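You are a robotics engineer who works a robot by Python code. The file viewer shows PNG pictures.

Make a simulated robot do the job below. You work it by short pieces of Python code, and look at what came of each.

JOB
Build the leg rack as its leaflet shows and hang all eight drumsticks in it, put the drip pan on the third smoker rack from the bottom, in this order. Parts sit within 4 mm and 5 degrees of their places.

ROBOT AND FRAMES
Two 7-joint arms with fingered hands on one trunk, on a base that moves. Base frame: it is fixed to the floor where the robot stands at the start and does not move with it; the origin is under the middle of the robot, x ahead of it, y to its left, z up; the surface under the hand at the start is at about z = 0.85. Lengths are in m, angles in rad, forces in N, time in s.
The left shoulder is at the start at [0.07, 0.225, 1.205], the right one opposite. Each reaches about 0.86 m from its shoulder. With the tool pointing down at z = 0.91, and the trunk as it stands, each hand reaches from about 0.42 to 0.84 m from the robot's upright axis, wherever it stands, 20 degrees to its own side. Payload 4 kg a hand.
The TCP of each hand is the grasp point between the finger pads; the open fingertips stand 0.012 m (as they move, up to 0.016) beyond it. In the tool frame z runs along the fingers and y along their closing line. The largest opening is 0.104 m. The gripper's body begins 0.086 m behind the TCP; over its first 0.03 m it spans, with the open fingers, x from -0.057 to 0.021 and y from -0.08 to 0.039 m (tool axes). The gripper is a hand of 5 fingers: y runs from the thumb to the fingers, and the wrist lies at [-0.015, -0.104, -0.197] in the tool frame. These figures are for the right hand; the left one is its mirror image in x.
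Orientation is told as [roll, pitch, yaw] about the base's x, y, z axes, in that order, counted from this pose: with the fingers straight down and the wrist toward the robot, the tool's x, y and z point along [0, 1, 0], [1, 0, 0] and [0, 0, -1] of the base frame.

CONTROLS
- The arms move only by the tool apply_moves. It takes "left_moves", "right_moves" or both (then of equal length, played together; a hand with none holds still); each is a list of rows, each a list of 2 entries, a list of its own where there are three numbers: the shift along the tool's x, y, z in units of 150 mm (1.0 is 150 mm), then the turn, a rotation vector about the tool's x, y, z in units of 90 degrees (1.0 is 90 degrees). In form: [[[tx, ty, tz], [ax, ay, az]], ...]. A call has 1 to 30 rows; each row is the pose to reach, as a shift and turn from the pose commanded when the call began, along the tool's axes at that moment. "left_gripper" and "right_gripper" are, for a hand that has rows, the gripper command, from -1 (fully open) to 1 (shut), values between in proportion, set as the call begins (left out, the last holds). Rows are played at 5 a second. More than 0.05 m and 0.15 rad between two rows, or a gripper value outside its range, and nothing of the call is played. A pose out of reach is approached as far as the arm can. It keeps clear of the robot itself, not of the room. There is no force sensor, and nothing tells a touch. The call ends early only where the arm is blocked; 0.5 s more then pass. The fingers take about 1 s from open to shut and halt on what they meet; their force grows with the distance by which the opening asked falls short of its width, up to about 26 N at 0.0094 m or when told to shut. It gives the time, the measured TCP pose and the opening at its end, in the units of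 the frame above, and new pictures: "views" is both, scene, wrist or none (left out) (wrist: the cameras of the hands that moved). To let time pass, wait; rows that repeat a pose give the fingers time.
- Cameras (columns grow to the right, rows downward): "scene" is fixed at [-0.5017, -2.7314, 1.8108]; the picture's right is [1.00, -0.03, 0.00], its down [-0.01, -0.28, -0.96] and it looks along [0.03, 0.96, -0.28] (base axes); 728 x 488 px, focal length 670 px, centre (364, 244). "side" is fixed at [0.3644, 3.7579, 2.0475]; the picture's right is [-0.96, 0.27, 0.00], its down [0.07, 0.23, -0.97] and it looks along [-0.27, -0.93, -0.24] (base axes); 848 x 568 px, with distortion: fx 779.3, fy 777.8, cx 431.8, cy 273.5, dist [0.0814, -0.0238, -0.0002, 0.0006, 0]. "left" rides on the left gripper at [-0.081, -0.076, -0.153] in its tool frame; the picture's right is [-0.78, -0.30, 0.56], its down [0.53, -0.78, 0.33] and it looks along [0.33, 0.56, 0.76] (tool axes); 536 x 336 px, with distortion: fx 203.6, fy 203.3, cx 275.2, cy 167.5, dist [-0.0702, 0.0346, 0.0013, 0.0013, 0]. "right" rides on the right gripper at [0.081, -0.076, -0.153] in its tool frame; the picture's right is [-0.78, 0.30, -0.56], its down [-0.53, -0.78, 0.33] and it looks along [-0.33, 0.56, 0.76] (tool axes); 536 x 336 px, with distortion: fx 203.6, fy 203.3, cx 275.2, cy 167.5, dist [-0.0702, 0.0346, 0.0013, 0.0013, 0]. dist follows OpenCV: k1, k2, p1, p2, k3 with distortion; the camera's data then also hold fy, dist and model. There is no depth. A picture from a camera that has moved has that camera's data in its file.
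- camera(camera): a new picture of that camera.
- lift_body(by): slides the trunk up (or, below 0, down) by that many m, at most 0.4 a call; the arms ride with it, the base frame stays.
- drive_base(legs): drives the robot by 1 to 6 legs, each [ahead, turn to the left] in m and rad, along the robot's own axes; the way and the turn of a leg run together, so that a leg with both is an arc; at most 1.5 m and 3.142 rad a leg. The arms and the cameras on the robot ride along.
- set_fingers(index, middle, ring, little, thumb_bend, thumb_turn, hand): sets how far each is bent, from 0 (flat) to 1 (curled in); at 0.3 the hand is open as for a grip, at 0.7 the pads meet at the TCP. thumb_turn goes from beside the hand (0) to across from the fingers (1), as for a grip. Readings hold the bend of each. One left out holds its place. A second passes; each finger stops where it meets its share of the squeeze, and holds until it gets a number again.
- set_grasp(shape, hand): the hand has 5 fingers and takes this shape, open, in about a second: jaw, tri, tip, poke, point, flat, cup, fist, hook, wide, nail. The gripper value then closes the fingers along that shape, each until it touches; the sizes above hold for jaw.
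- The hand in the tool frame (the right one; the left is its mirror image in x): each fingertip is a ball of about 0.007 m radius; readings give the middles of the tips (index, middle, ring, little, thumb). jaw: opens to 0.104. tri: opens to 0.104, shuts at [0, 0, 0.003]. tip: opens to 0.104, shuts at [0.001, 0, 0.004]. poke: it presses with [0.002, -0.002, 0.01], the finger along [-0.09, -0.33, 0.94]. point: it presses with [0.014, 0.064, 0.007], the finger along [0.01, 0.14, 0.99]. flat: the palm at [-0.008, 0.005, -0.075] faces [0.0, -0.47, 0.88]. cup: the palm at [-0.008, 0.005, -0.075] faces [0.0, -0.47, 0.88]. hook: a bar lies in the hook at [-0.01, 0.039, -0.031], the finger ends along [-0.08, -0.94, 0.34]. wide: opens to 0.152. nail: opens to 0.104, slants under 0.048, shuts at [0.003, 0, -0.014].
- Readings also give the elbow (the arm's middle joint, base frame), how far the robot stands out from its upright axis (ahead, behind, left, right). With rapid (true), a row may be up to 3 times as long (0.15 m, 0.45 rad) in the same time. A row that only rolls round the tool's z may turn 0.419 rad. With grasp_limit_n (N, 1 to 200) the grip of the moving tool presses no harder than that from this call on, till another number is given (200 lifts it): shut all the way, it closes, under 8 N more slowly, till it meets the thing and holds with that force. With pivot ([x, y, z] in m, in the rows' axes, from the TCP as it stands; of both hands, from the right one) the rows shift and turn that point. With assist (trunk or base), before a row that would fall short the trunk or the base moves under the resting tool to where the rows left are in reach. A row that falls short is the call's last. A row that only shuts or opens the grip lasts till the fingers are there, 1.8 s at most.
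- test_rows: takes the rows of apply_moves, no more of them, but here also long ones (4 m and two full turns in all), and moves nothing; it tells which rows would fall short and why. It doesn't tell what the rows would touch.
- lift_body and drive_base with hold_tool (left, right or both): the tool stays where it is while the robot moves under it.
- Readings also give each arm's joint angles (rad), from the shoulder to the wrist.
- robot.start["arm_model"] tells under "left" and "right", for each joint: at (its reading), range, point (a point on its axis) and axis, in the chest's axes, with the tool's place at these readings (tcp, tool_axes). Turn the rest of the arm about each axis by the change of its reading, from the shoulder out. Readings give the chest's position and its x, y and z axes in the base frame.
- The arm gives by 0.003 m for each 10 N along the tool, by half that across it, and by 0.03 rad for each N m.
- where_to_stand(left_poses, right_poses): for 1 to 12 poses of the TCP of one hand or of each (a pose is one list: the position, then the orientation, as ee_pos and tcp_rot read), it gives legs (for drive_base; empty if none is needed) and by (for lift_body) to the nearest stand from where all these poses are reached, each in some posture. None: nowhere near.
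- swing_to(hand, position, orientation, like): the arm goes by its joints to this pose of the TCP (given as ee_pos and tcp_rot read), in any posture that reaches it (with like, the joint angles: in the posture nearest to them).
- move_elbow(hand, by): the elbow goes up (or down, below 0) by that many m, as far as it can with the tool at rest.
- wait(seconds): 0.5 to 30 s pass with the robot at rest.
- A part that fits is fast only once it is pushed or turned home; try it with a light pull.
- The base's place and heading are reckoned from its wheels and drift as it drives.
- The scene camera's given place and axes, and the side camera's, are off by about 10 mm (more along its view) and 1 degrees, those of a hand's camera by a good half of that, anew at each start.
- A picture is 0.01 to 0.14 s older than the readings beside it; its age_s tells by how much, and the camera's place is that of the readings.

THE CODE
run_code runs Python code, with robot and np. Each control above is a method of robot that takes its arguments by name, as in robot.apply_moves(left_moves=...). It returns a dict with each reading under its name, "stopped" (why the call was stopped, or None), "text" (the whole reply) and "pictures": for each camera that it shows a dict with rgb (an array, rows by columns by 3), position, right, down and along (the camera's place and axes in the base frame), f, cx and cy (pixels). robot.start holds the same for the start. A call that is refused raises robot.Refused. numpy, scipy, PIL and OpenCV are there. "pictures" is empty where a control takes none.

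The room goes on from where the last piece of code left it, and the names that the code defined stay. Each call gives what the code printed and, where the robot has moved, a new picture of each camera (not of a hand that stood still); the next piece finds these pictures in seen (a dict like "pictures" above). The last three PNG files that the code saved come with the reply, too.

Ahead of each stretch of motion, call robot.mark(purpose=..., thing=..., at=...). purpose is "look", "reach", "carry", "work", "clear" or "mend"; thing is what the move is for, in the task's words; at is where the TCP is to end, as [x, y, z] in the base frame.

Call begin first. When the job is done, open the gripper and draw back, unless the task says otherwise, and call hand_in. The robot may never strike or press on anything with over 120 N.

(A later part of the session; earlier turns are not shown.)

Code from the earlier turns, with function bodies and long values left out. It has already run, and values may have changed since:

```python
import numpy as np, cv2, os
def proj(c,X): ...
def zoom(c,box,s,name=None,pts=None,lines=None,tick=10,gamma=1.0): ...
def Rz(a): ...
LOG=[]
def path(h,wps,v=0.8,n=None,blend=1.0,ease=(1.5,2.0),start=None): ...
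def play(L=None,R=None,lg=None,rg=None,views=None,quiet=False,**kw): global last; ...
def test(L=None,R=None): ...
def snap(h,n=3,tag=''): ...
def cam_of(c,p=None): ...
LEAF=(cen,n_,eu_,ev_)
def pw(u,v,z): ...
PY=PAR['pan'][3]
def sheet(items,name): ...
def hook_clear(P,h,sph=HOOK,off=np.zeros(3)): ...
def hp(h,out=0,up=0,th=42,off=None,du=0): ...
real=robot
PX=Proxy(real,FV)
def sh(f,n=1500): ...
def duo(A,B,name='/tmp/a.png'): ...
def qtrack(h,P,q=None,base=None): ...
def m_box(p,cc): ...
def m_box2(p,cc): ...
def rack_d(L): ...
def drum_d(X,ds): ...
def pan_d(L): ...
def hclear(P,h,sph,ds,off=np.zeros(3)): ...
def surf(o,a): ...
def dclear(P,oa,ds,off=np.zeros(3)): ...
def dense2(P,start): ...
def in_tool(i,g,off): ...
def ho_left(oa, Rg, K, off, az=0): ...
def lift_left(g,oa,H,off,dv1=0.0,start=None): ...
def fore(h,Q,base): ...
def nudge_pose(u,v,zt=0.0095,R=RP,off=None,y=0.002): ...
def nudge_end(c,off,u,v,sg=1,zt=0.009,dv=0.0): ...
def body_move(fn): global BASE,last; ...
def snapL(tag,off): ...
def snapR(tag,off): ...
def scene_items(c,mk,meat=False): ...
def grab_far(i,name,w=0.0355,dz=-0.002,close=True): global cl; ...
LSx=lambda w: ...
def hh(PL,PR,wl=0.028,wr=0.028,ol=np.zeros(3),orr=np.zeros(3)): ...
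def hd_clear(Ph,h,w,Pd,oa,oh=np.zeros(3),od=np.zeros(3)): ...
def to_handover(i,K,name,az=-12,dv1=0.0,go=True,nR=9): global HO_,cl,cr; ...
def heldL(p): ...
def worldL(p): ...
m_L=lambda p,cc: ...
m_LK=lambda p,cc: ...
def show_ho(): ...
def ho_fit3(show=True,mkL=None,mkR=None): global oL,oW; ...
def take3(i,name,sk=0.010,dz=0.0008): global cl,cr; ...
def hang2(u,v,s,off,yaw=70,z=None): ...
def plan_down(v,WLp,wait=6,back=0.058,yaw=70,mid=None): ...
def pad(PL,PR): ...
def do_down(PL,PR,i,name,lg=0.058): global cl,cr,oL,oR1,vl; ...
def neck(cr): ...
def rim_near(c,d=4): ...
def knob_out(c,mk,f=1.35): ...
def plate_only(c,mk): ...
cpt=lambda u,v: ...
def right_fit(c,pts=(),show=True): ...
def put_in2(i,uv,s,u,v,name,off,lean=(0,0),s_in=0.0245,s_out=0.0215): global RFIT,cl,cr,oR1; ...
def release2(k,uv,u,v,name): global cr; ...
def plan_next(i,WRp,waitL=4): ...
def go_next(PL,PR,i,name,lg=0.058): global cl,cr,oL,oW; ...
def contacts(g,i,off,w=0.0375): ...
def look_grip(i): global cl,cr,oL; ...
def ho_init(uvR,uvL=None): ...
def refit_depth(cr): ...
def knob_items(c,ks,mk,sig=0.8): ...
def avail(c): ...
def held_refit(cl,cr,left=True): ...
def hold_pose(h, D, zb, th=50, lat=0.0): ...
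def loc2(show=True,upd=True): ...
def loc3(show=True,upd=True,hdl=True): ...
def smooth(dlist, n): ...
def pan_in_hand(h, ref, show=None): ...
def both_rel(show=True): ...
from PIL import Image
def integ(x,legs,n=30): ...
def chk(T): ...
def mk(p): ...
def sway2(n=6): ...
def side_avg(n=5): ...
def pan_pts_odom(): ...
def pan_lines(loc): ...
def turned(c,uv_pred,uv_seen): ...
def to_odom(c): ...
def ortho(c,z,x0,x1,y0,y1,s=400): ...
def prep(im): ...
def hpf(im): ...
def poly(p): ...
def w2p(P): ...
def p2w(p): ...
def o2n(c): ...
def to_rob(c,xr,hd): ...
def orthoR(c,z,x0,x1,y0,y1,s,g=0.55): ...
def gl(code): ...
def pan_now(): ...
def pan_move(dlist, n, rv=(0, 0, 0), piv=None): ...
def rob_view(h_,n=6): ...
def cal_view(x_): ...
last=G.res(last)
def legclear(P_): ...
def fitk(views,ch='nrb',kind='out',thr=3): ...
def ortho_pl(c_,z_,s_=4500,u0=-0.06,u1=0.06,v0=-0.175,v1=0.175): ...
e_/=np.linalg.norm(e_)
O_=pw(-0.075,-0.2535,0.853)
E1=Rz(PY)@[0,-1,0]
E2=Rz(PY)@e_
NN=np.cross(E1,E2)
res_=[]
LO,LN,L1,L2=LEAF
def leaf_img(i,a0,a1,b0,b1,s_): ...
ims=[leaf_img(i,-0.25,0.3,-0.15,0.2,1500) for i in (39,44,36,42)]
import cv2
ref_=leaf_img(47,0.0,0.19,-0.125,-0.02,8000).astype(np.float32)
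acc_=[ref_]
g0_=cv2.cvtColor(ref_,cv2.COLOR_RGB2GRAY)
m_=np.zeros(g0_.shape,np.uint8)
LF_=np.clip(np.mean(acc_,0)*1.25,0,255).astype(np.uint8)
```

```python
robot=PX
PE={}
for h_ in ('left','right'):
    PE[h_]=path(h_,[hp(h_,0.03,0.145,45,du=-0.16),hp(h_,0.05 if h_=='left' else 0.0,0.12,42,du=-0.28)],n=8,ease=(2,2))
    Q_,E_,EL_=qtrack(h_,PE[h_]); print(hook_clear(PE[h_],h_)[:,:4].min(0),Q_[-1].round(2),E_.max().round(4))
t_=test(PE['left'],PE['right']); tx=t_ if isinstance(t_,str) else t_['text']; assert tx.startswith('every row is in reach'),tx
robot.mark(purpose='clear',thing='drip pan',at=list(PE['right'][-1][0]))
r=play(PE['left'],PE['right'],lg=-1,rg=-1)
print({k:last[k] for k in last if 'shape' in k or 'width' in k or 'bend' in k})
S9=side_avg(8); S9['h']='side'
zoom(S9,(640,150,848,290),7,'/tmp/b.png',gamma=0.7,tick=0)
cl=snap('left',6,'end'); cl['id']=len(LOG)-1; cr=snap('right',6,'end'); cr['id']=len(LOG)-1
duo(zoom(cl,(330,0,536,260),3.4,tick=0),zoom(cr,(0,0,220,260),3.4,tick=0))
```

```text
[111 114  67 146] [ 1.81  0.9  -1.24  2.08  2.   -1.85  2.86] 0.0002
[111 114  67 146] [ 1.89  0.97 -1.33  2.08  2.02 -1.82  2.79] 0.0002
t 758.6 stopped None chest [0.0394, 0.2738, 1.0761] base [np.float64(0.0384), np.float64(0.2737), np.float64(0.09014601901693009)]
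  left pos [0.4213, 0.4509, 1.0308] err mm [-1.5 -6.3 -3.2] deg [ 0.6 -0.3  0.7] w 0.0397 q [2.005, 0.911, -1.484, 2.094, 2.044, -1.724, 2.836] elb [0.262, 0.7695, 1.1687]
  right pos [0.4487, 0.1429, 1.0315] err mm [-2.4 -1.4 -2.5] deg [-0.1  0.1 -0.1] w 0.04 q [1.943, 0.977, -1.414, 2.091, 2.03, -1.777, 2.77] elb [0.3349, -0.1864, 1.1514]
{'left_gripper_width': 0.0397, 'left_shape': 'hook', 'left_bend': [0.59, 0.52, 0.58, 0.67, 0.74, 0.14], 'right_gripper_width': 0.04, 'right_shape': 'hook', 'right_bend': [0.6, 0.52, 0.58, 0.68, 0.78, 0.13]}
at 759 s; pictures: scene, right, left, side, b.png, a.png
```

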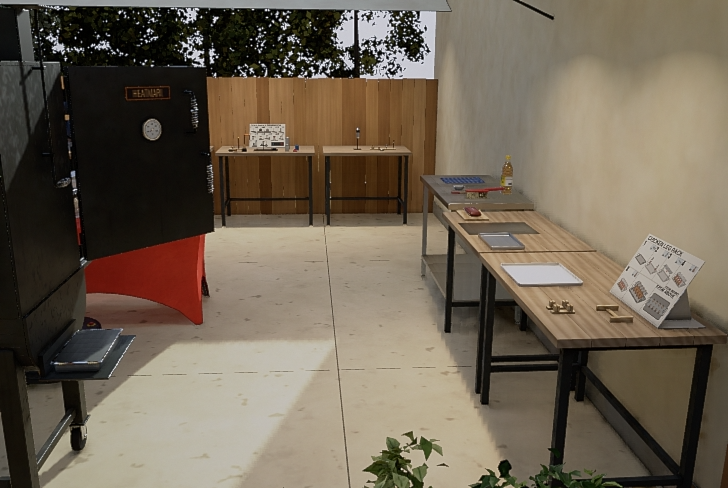

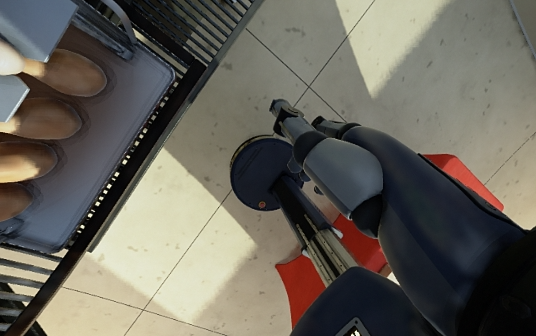

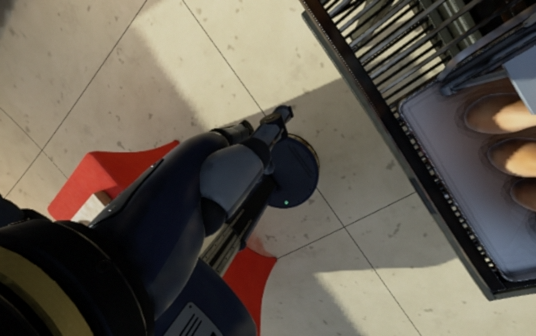

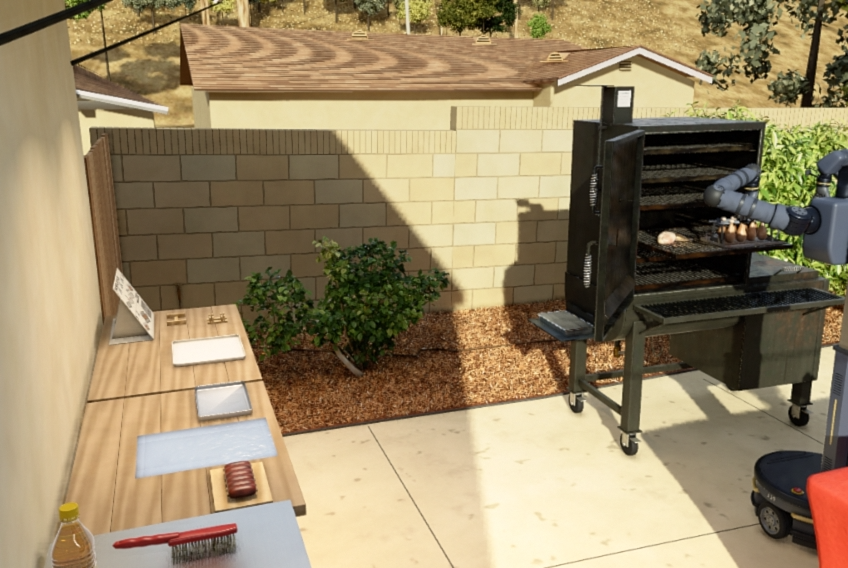

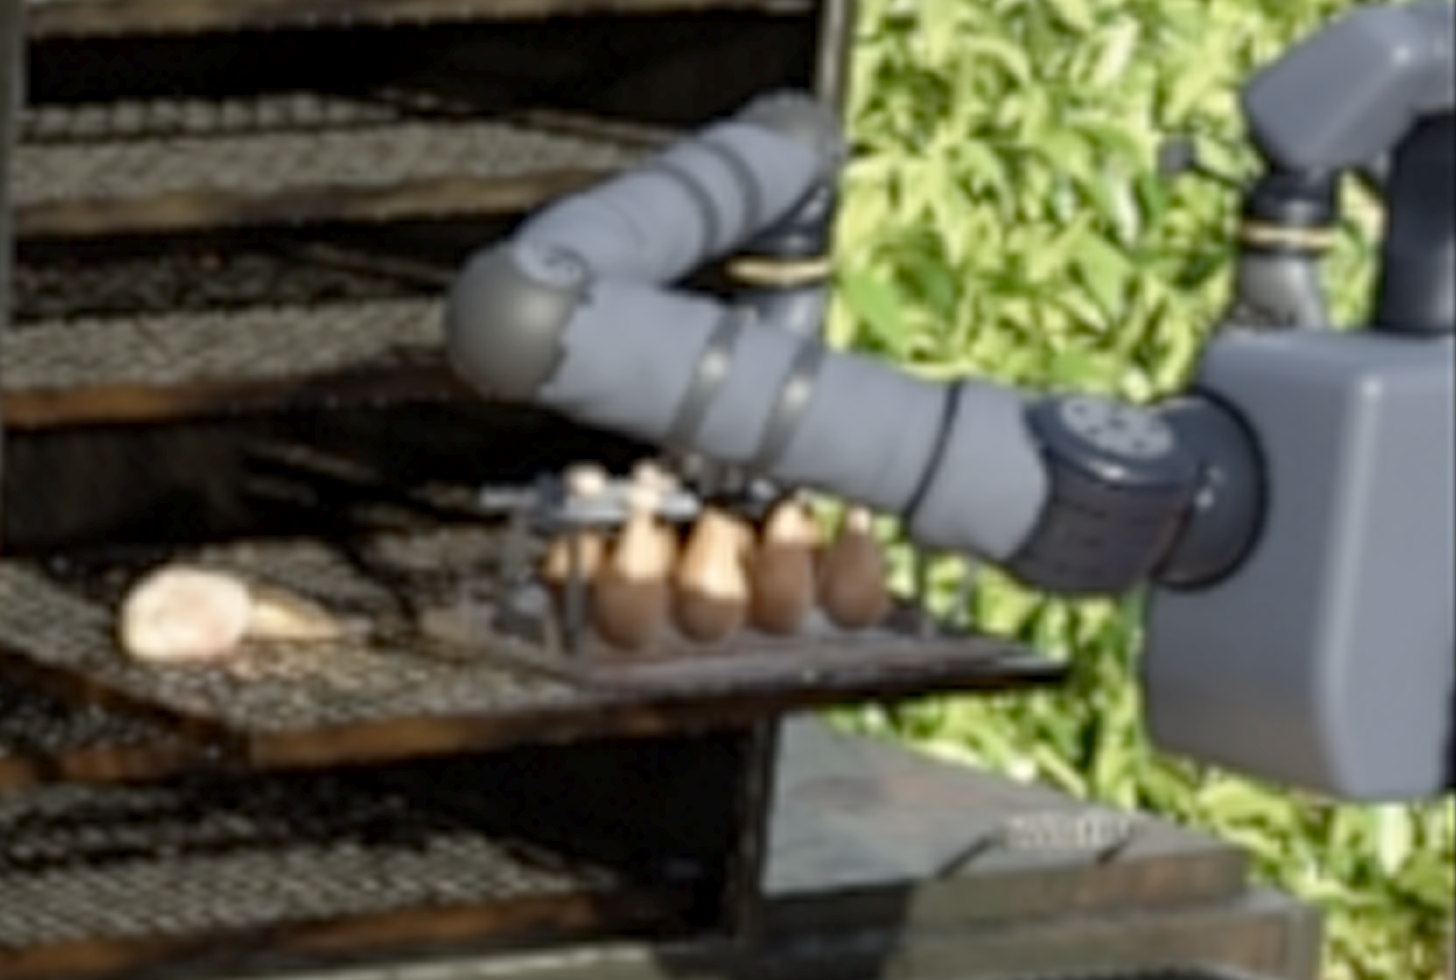

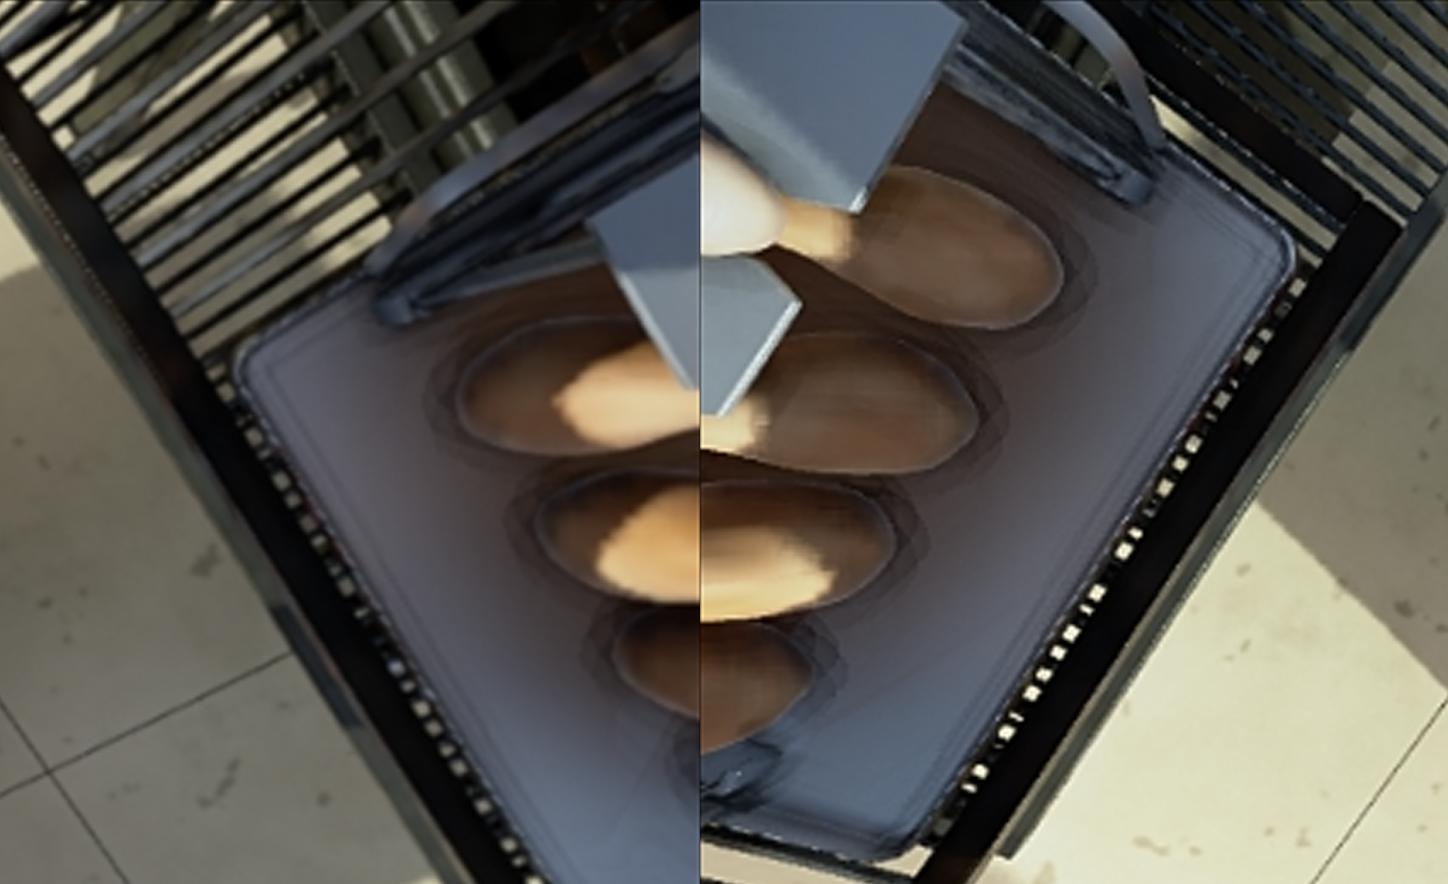

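```python
robot=PX
for h_ in ('left','right'): last=robot.set_grasp(shape='jaw',hand=h_)
print({k:last[k] for k in last if 'shape' in k or 'width' in k},last['stopped'],last['time_s'])
s0=real.start['pictures']; a0,b0=s0['side']['rgb'],s0['scene']['rgb']; a1=side_avg(4)['rgb']; b1=real.camera(camera='scene')['pictures']['scene']['rgb']
im=Image.new('RGB',(848+728,568*2))
for j,(a_,b_) in enumerate(((a0,b0),(a1,b1))): im.paste(Image.fromarray(a_),(0,568*j)); im.paste(Image.fromarray(b_),(848,568*j))
im.save('/tmp/a.png')
duo(zoom(a0,(620,190,820,300),4,tick=0,gamma=0.7),zoom(a1,(620,190,820,300),4,tick=0,gamma=0.7)) if False else None
I0,I1=zoom(a0,(620,190,820,300),4,tick=0,gamma=0.7),zoom(a1,(620,190,820,300),4,tick=0,gamma=0.7); im=Image.new('RGB',(1600,440)); im.paste(I0,(0,0)); im.paste(I1,(800,0)); im.save('/tmp/b.png')
```

```text
{'left_gripper_width': 0.1032, 'left_shape': 'jaw', 'right_gripper_width': 0.0975, 'right_shape': 'jaw'} None 760.4
at 760 s; pictures: scene, right, left, side, a.png, b.png
```

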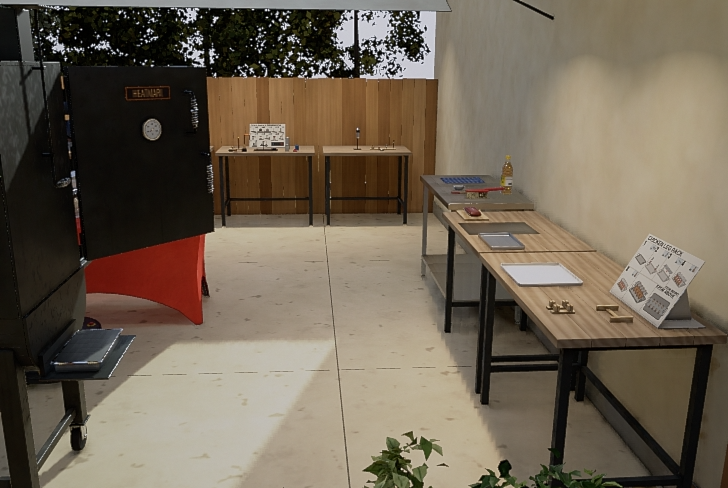

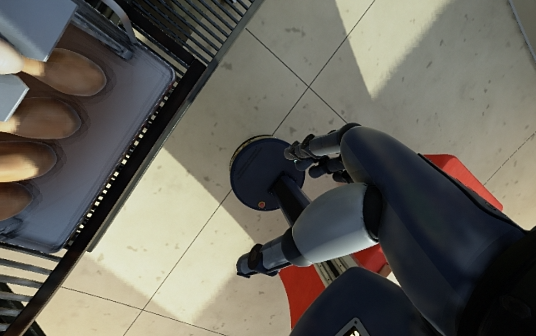

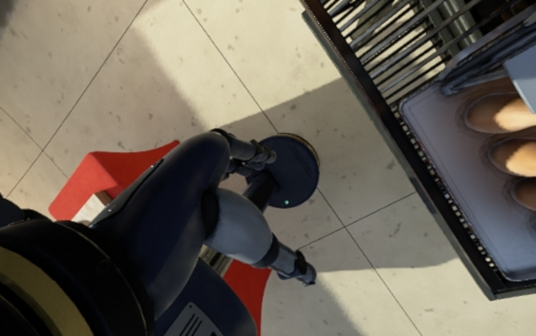

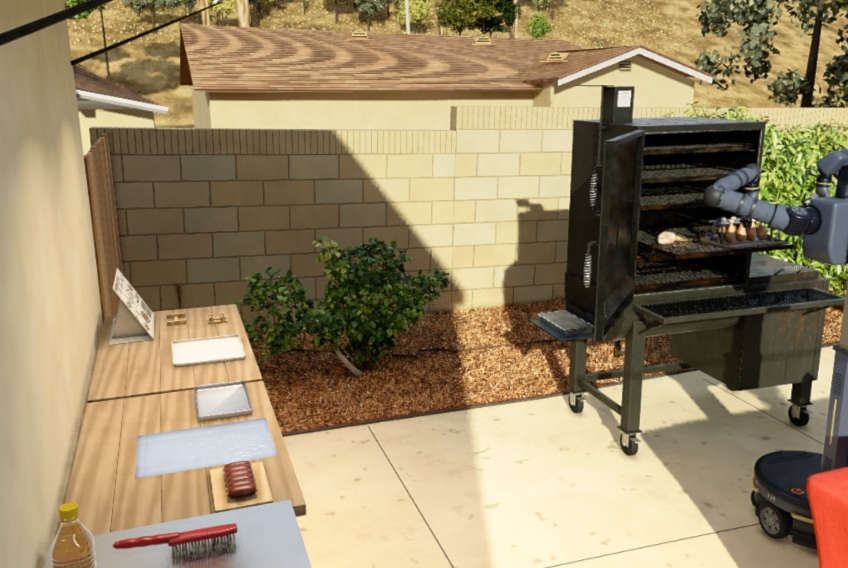

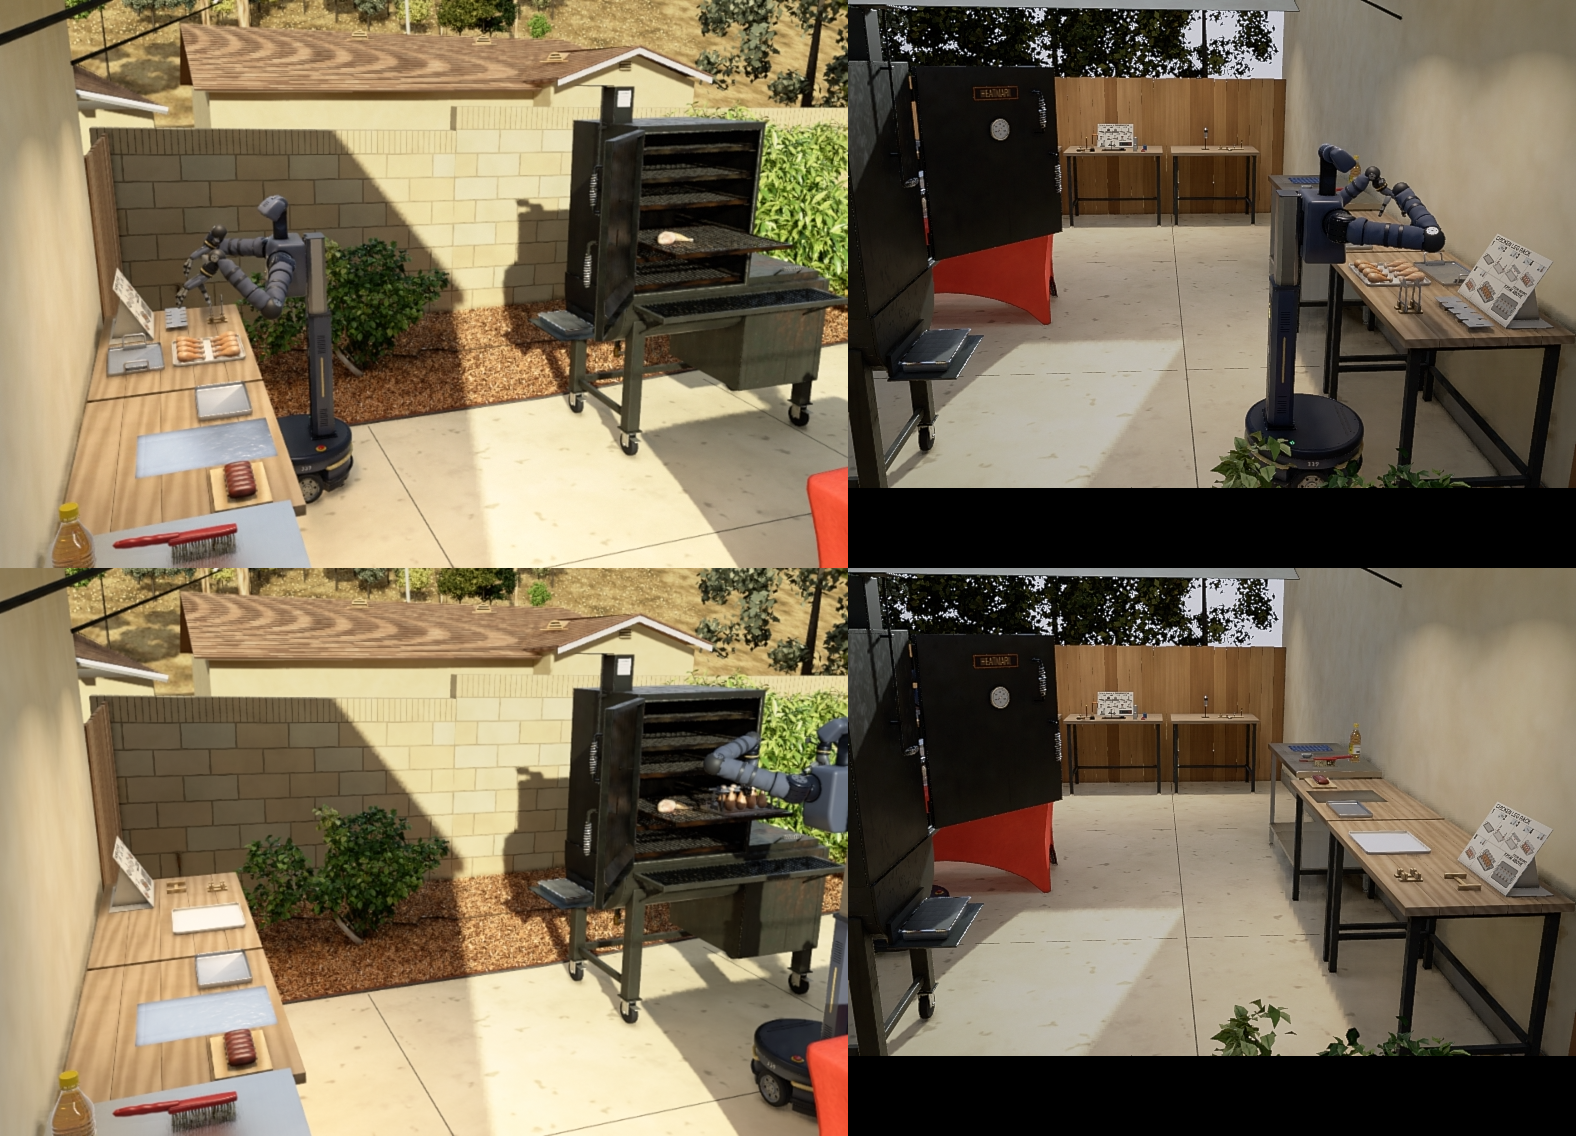

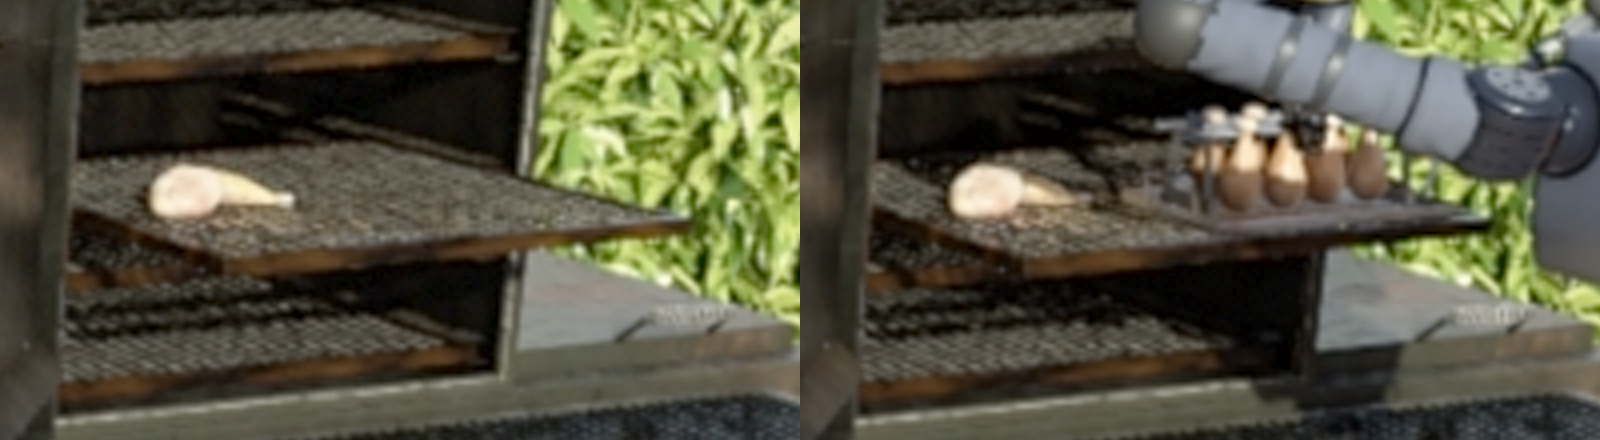

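Request:
hand_in()

```text
Handed in.
```

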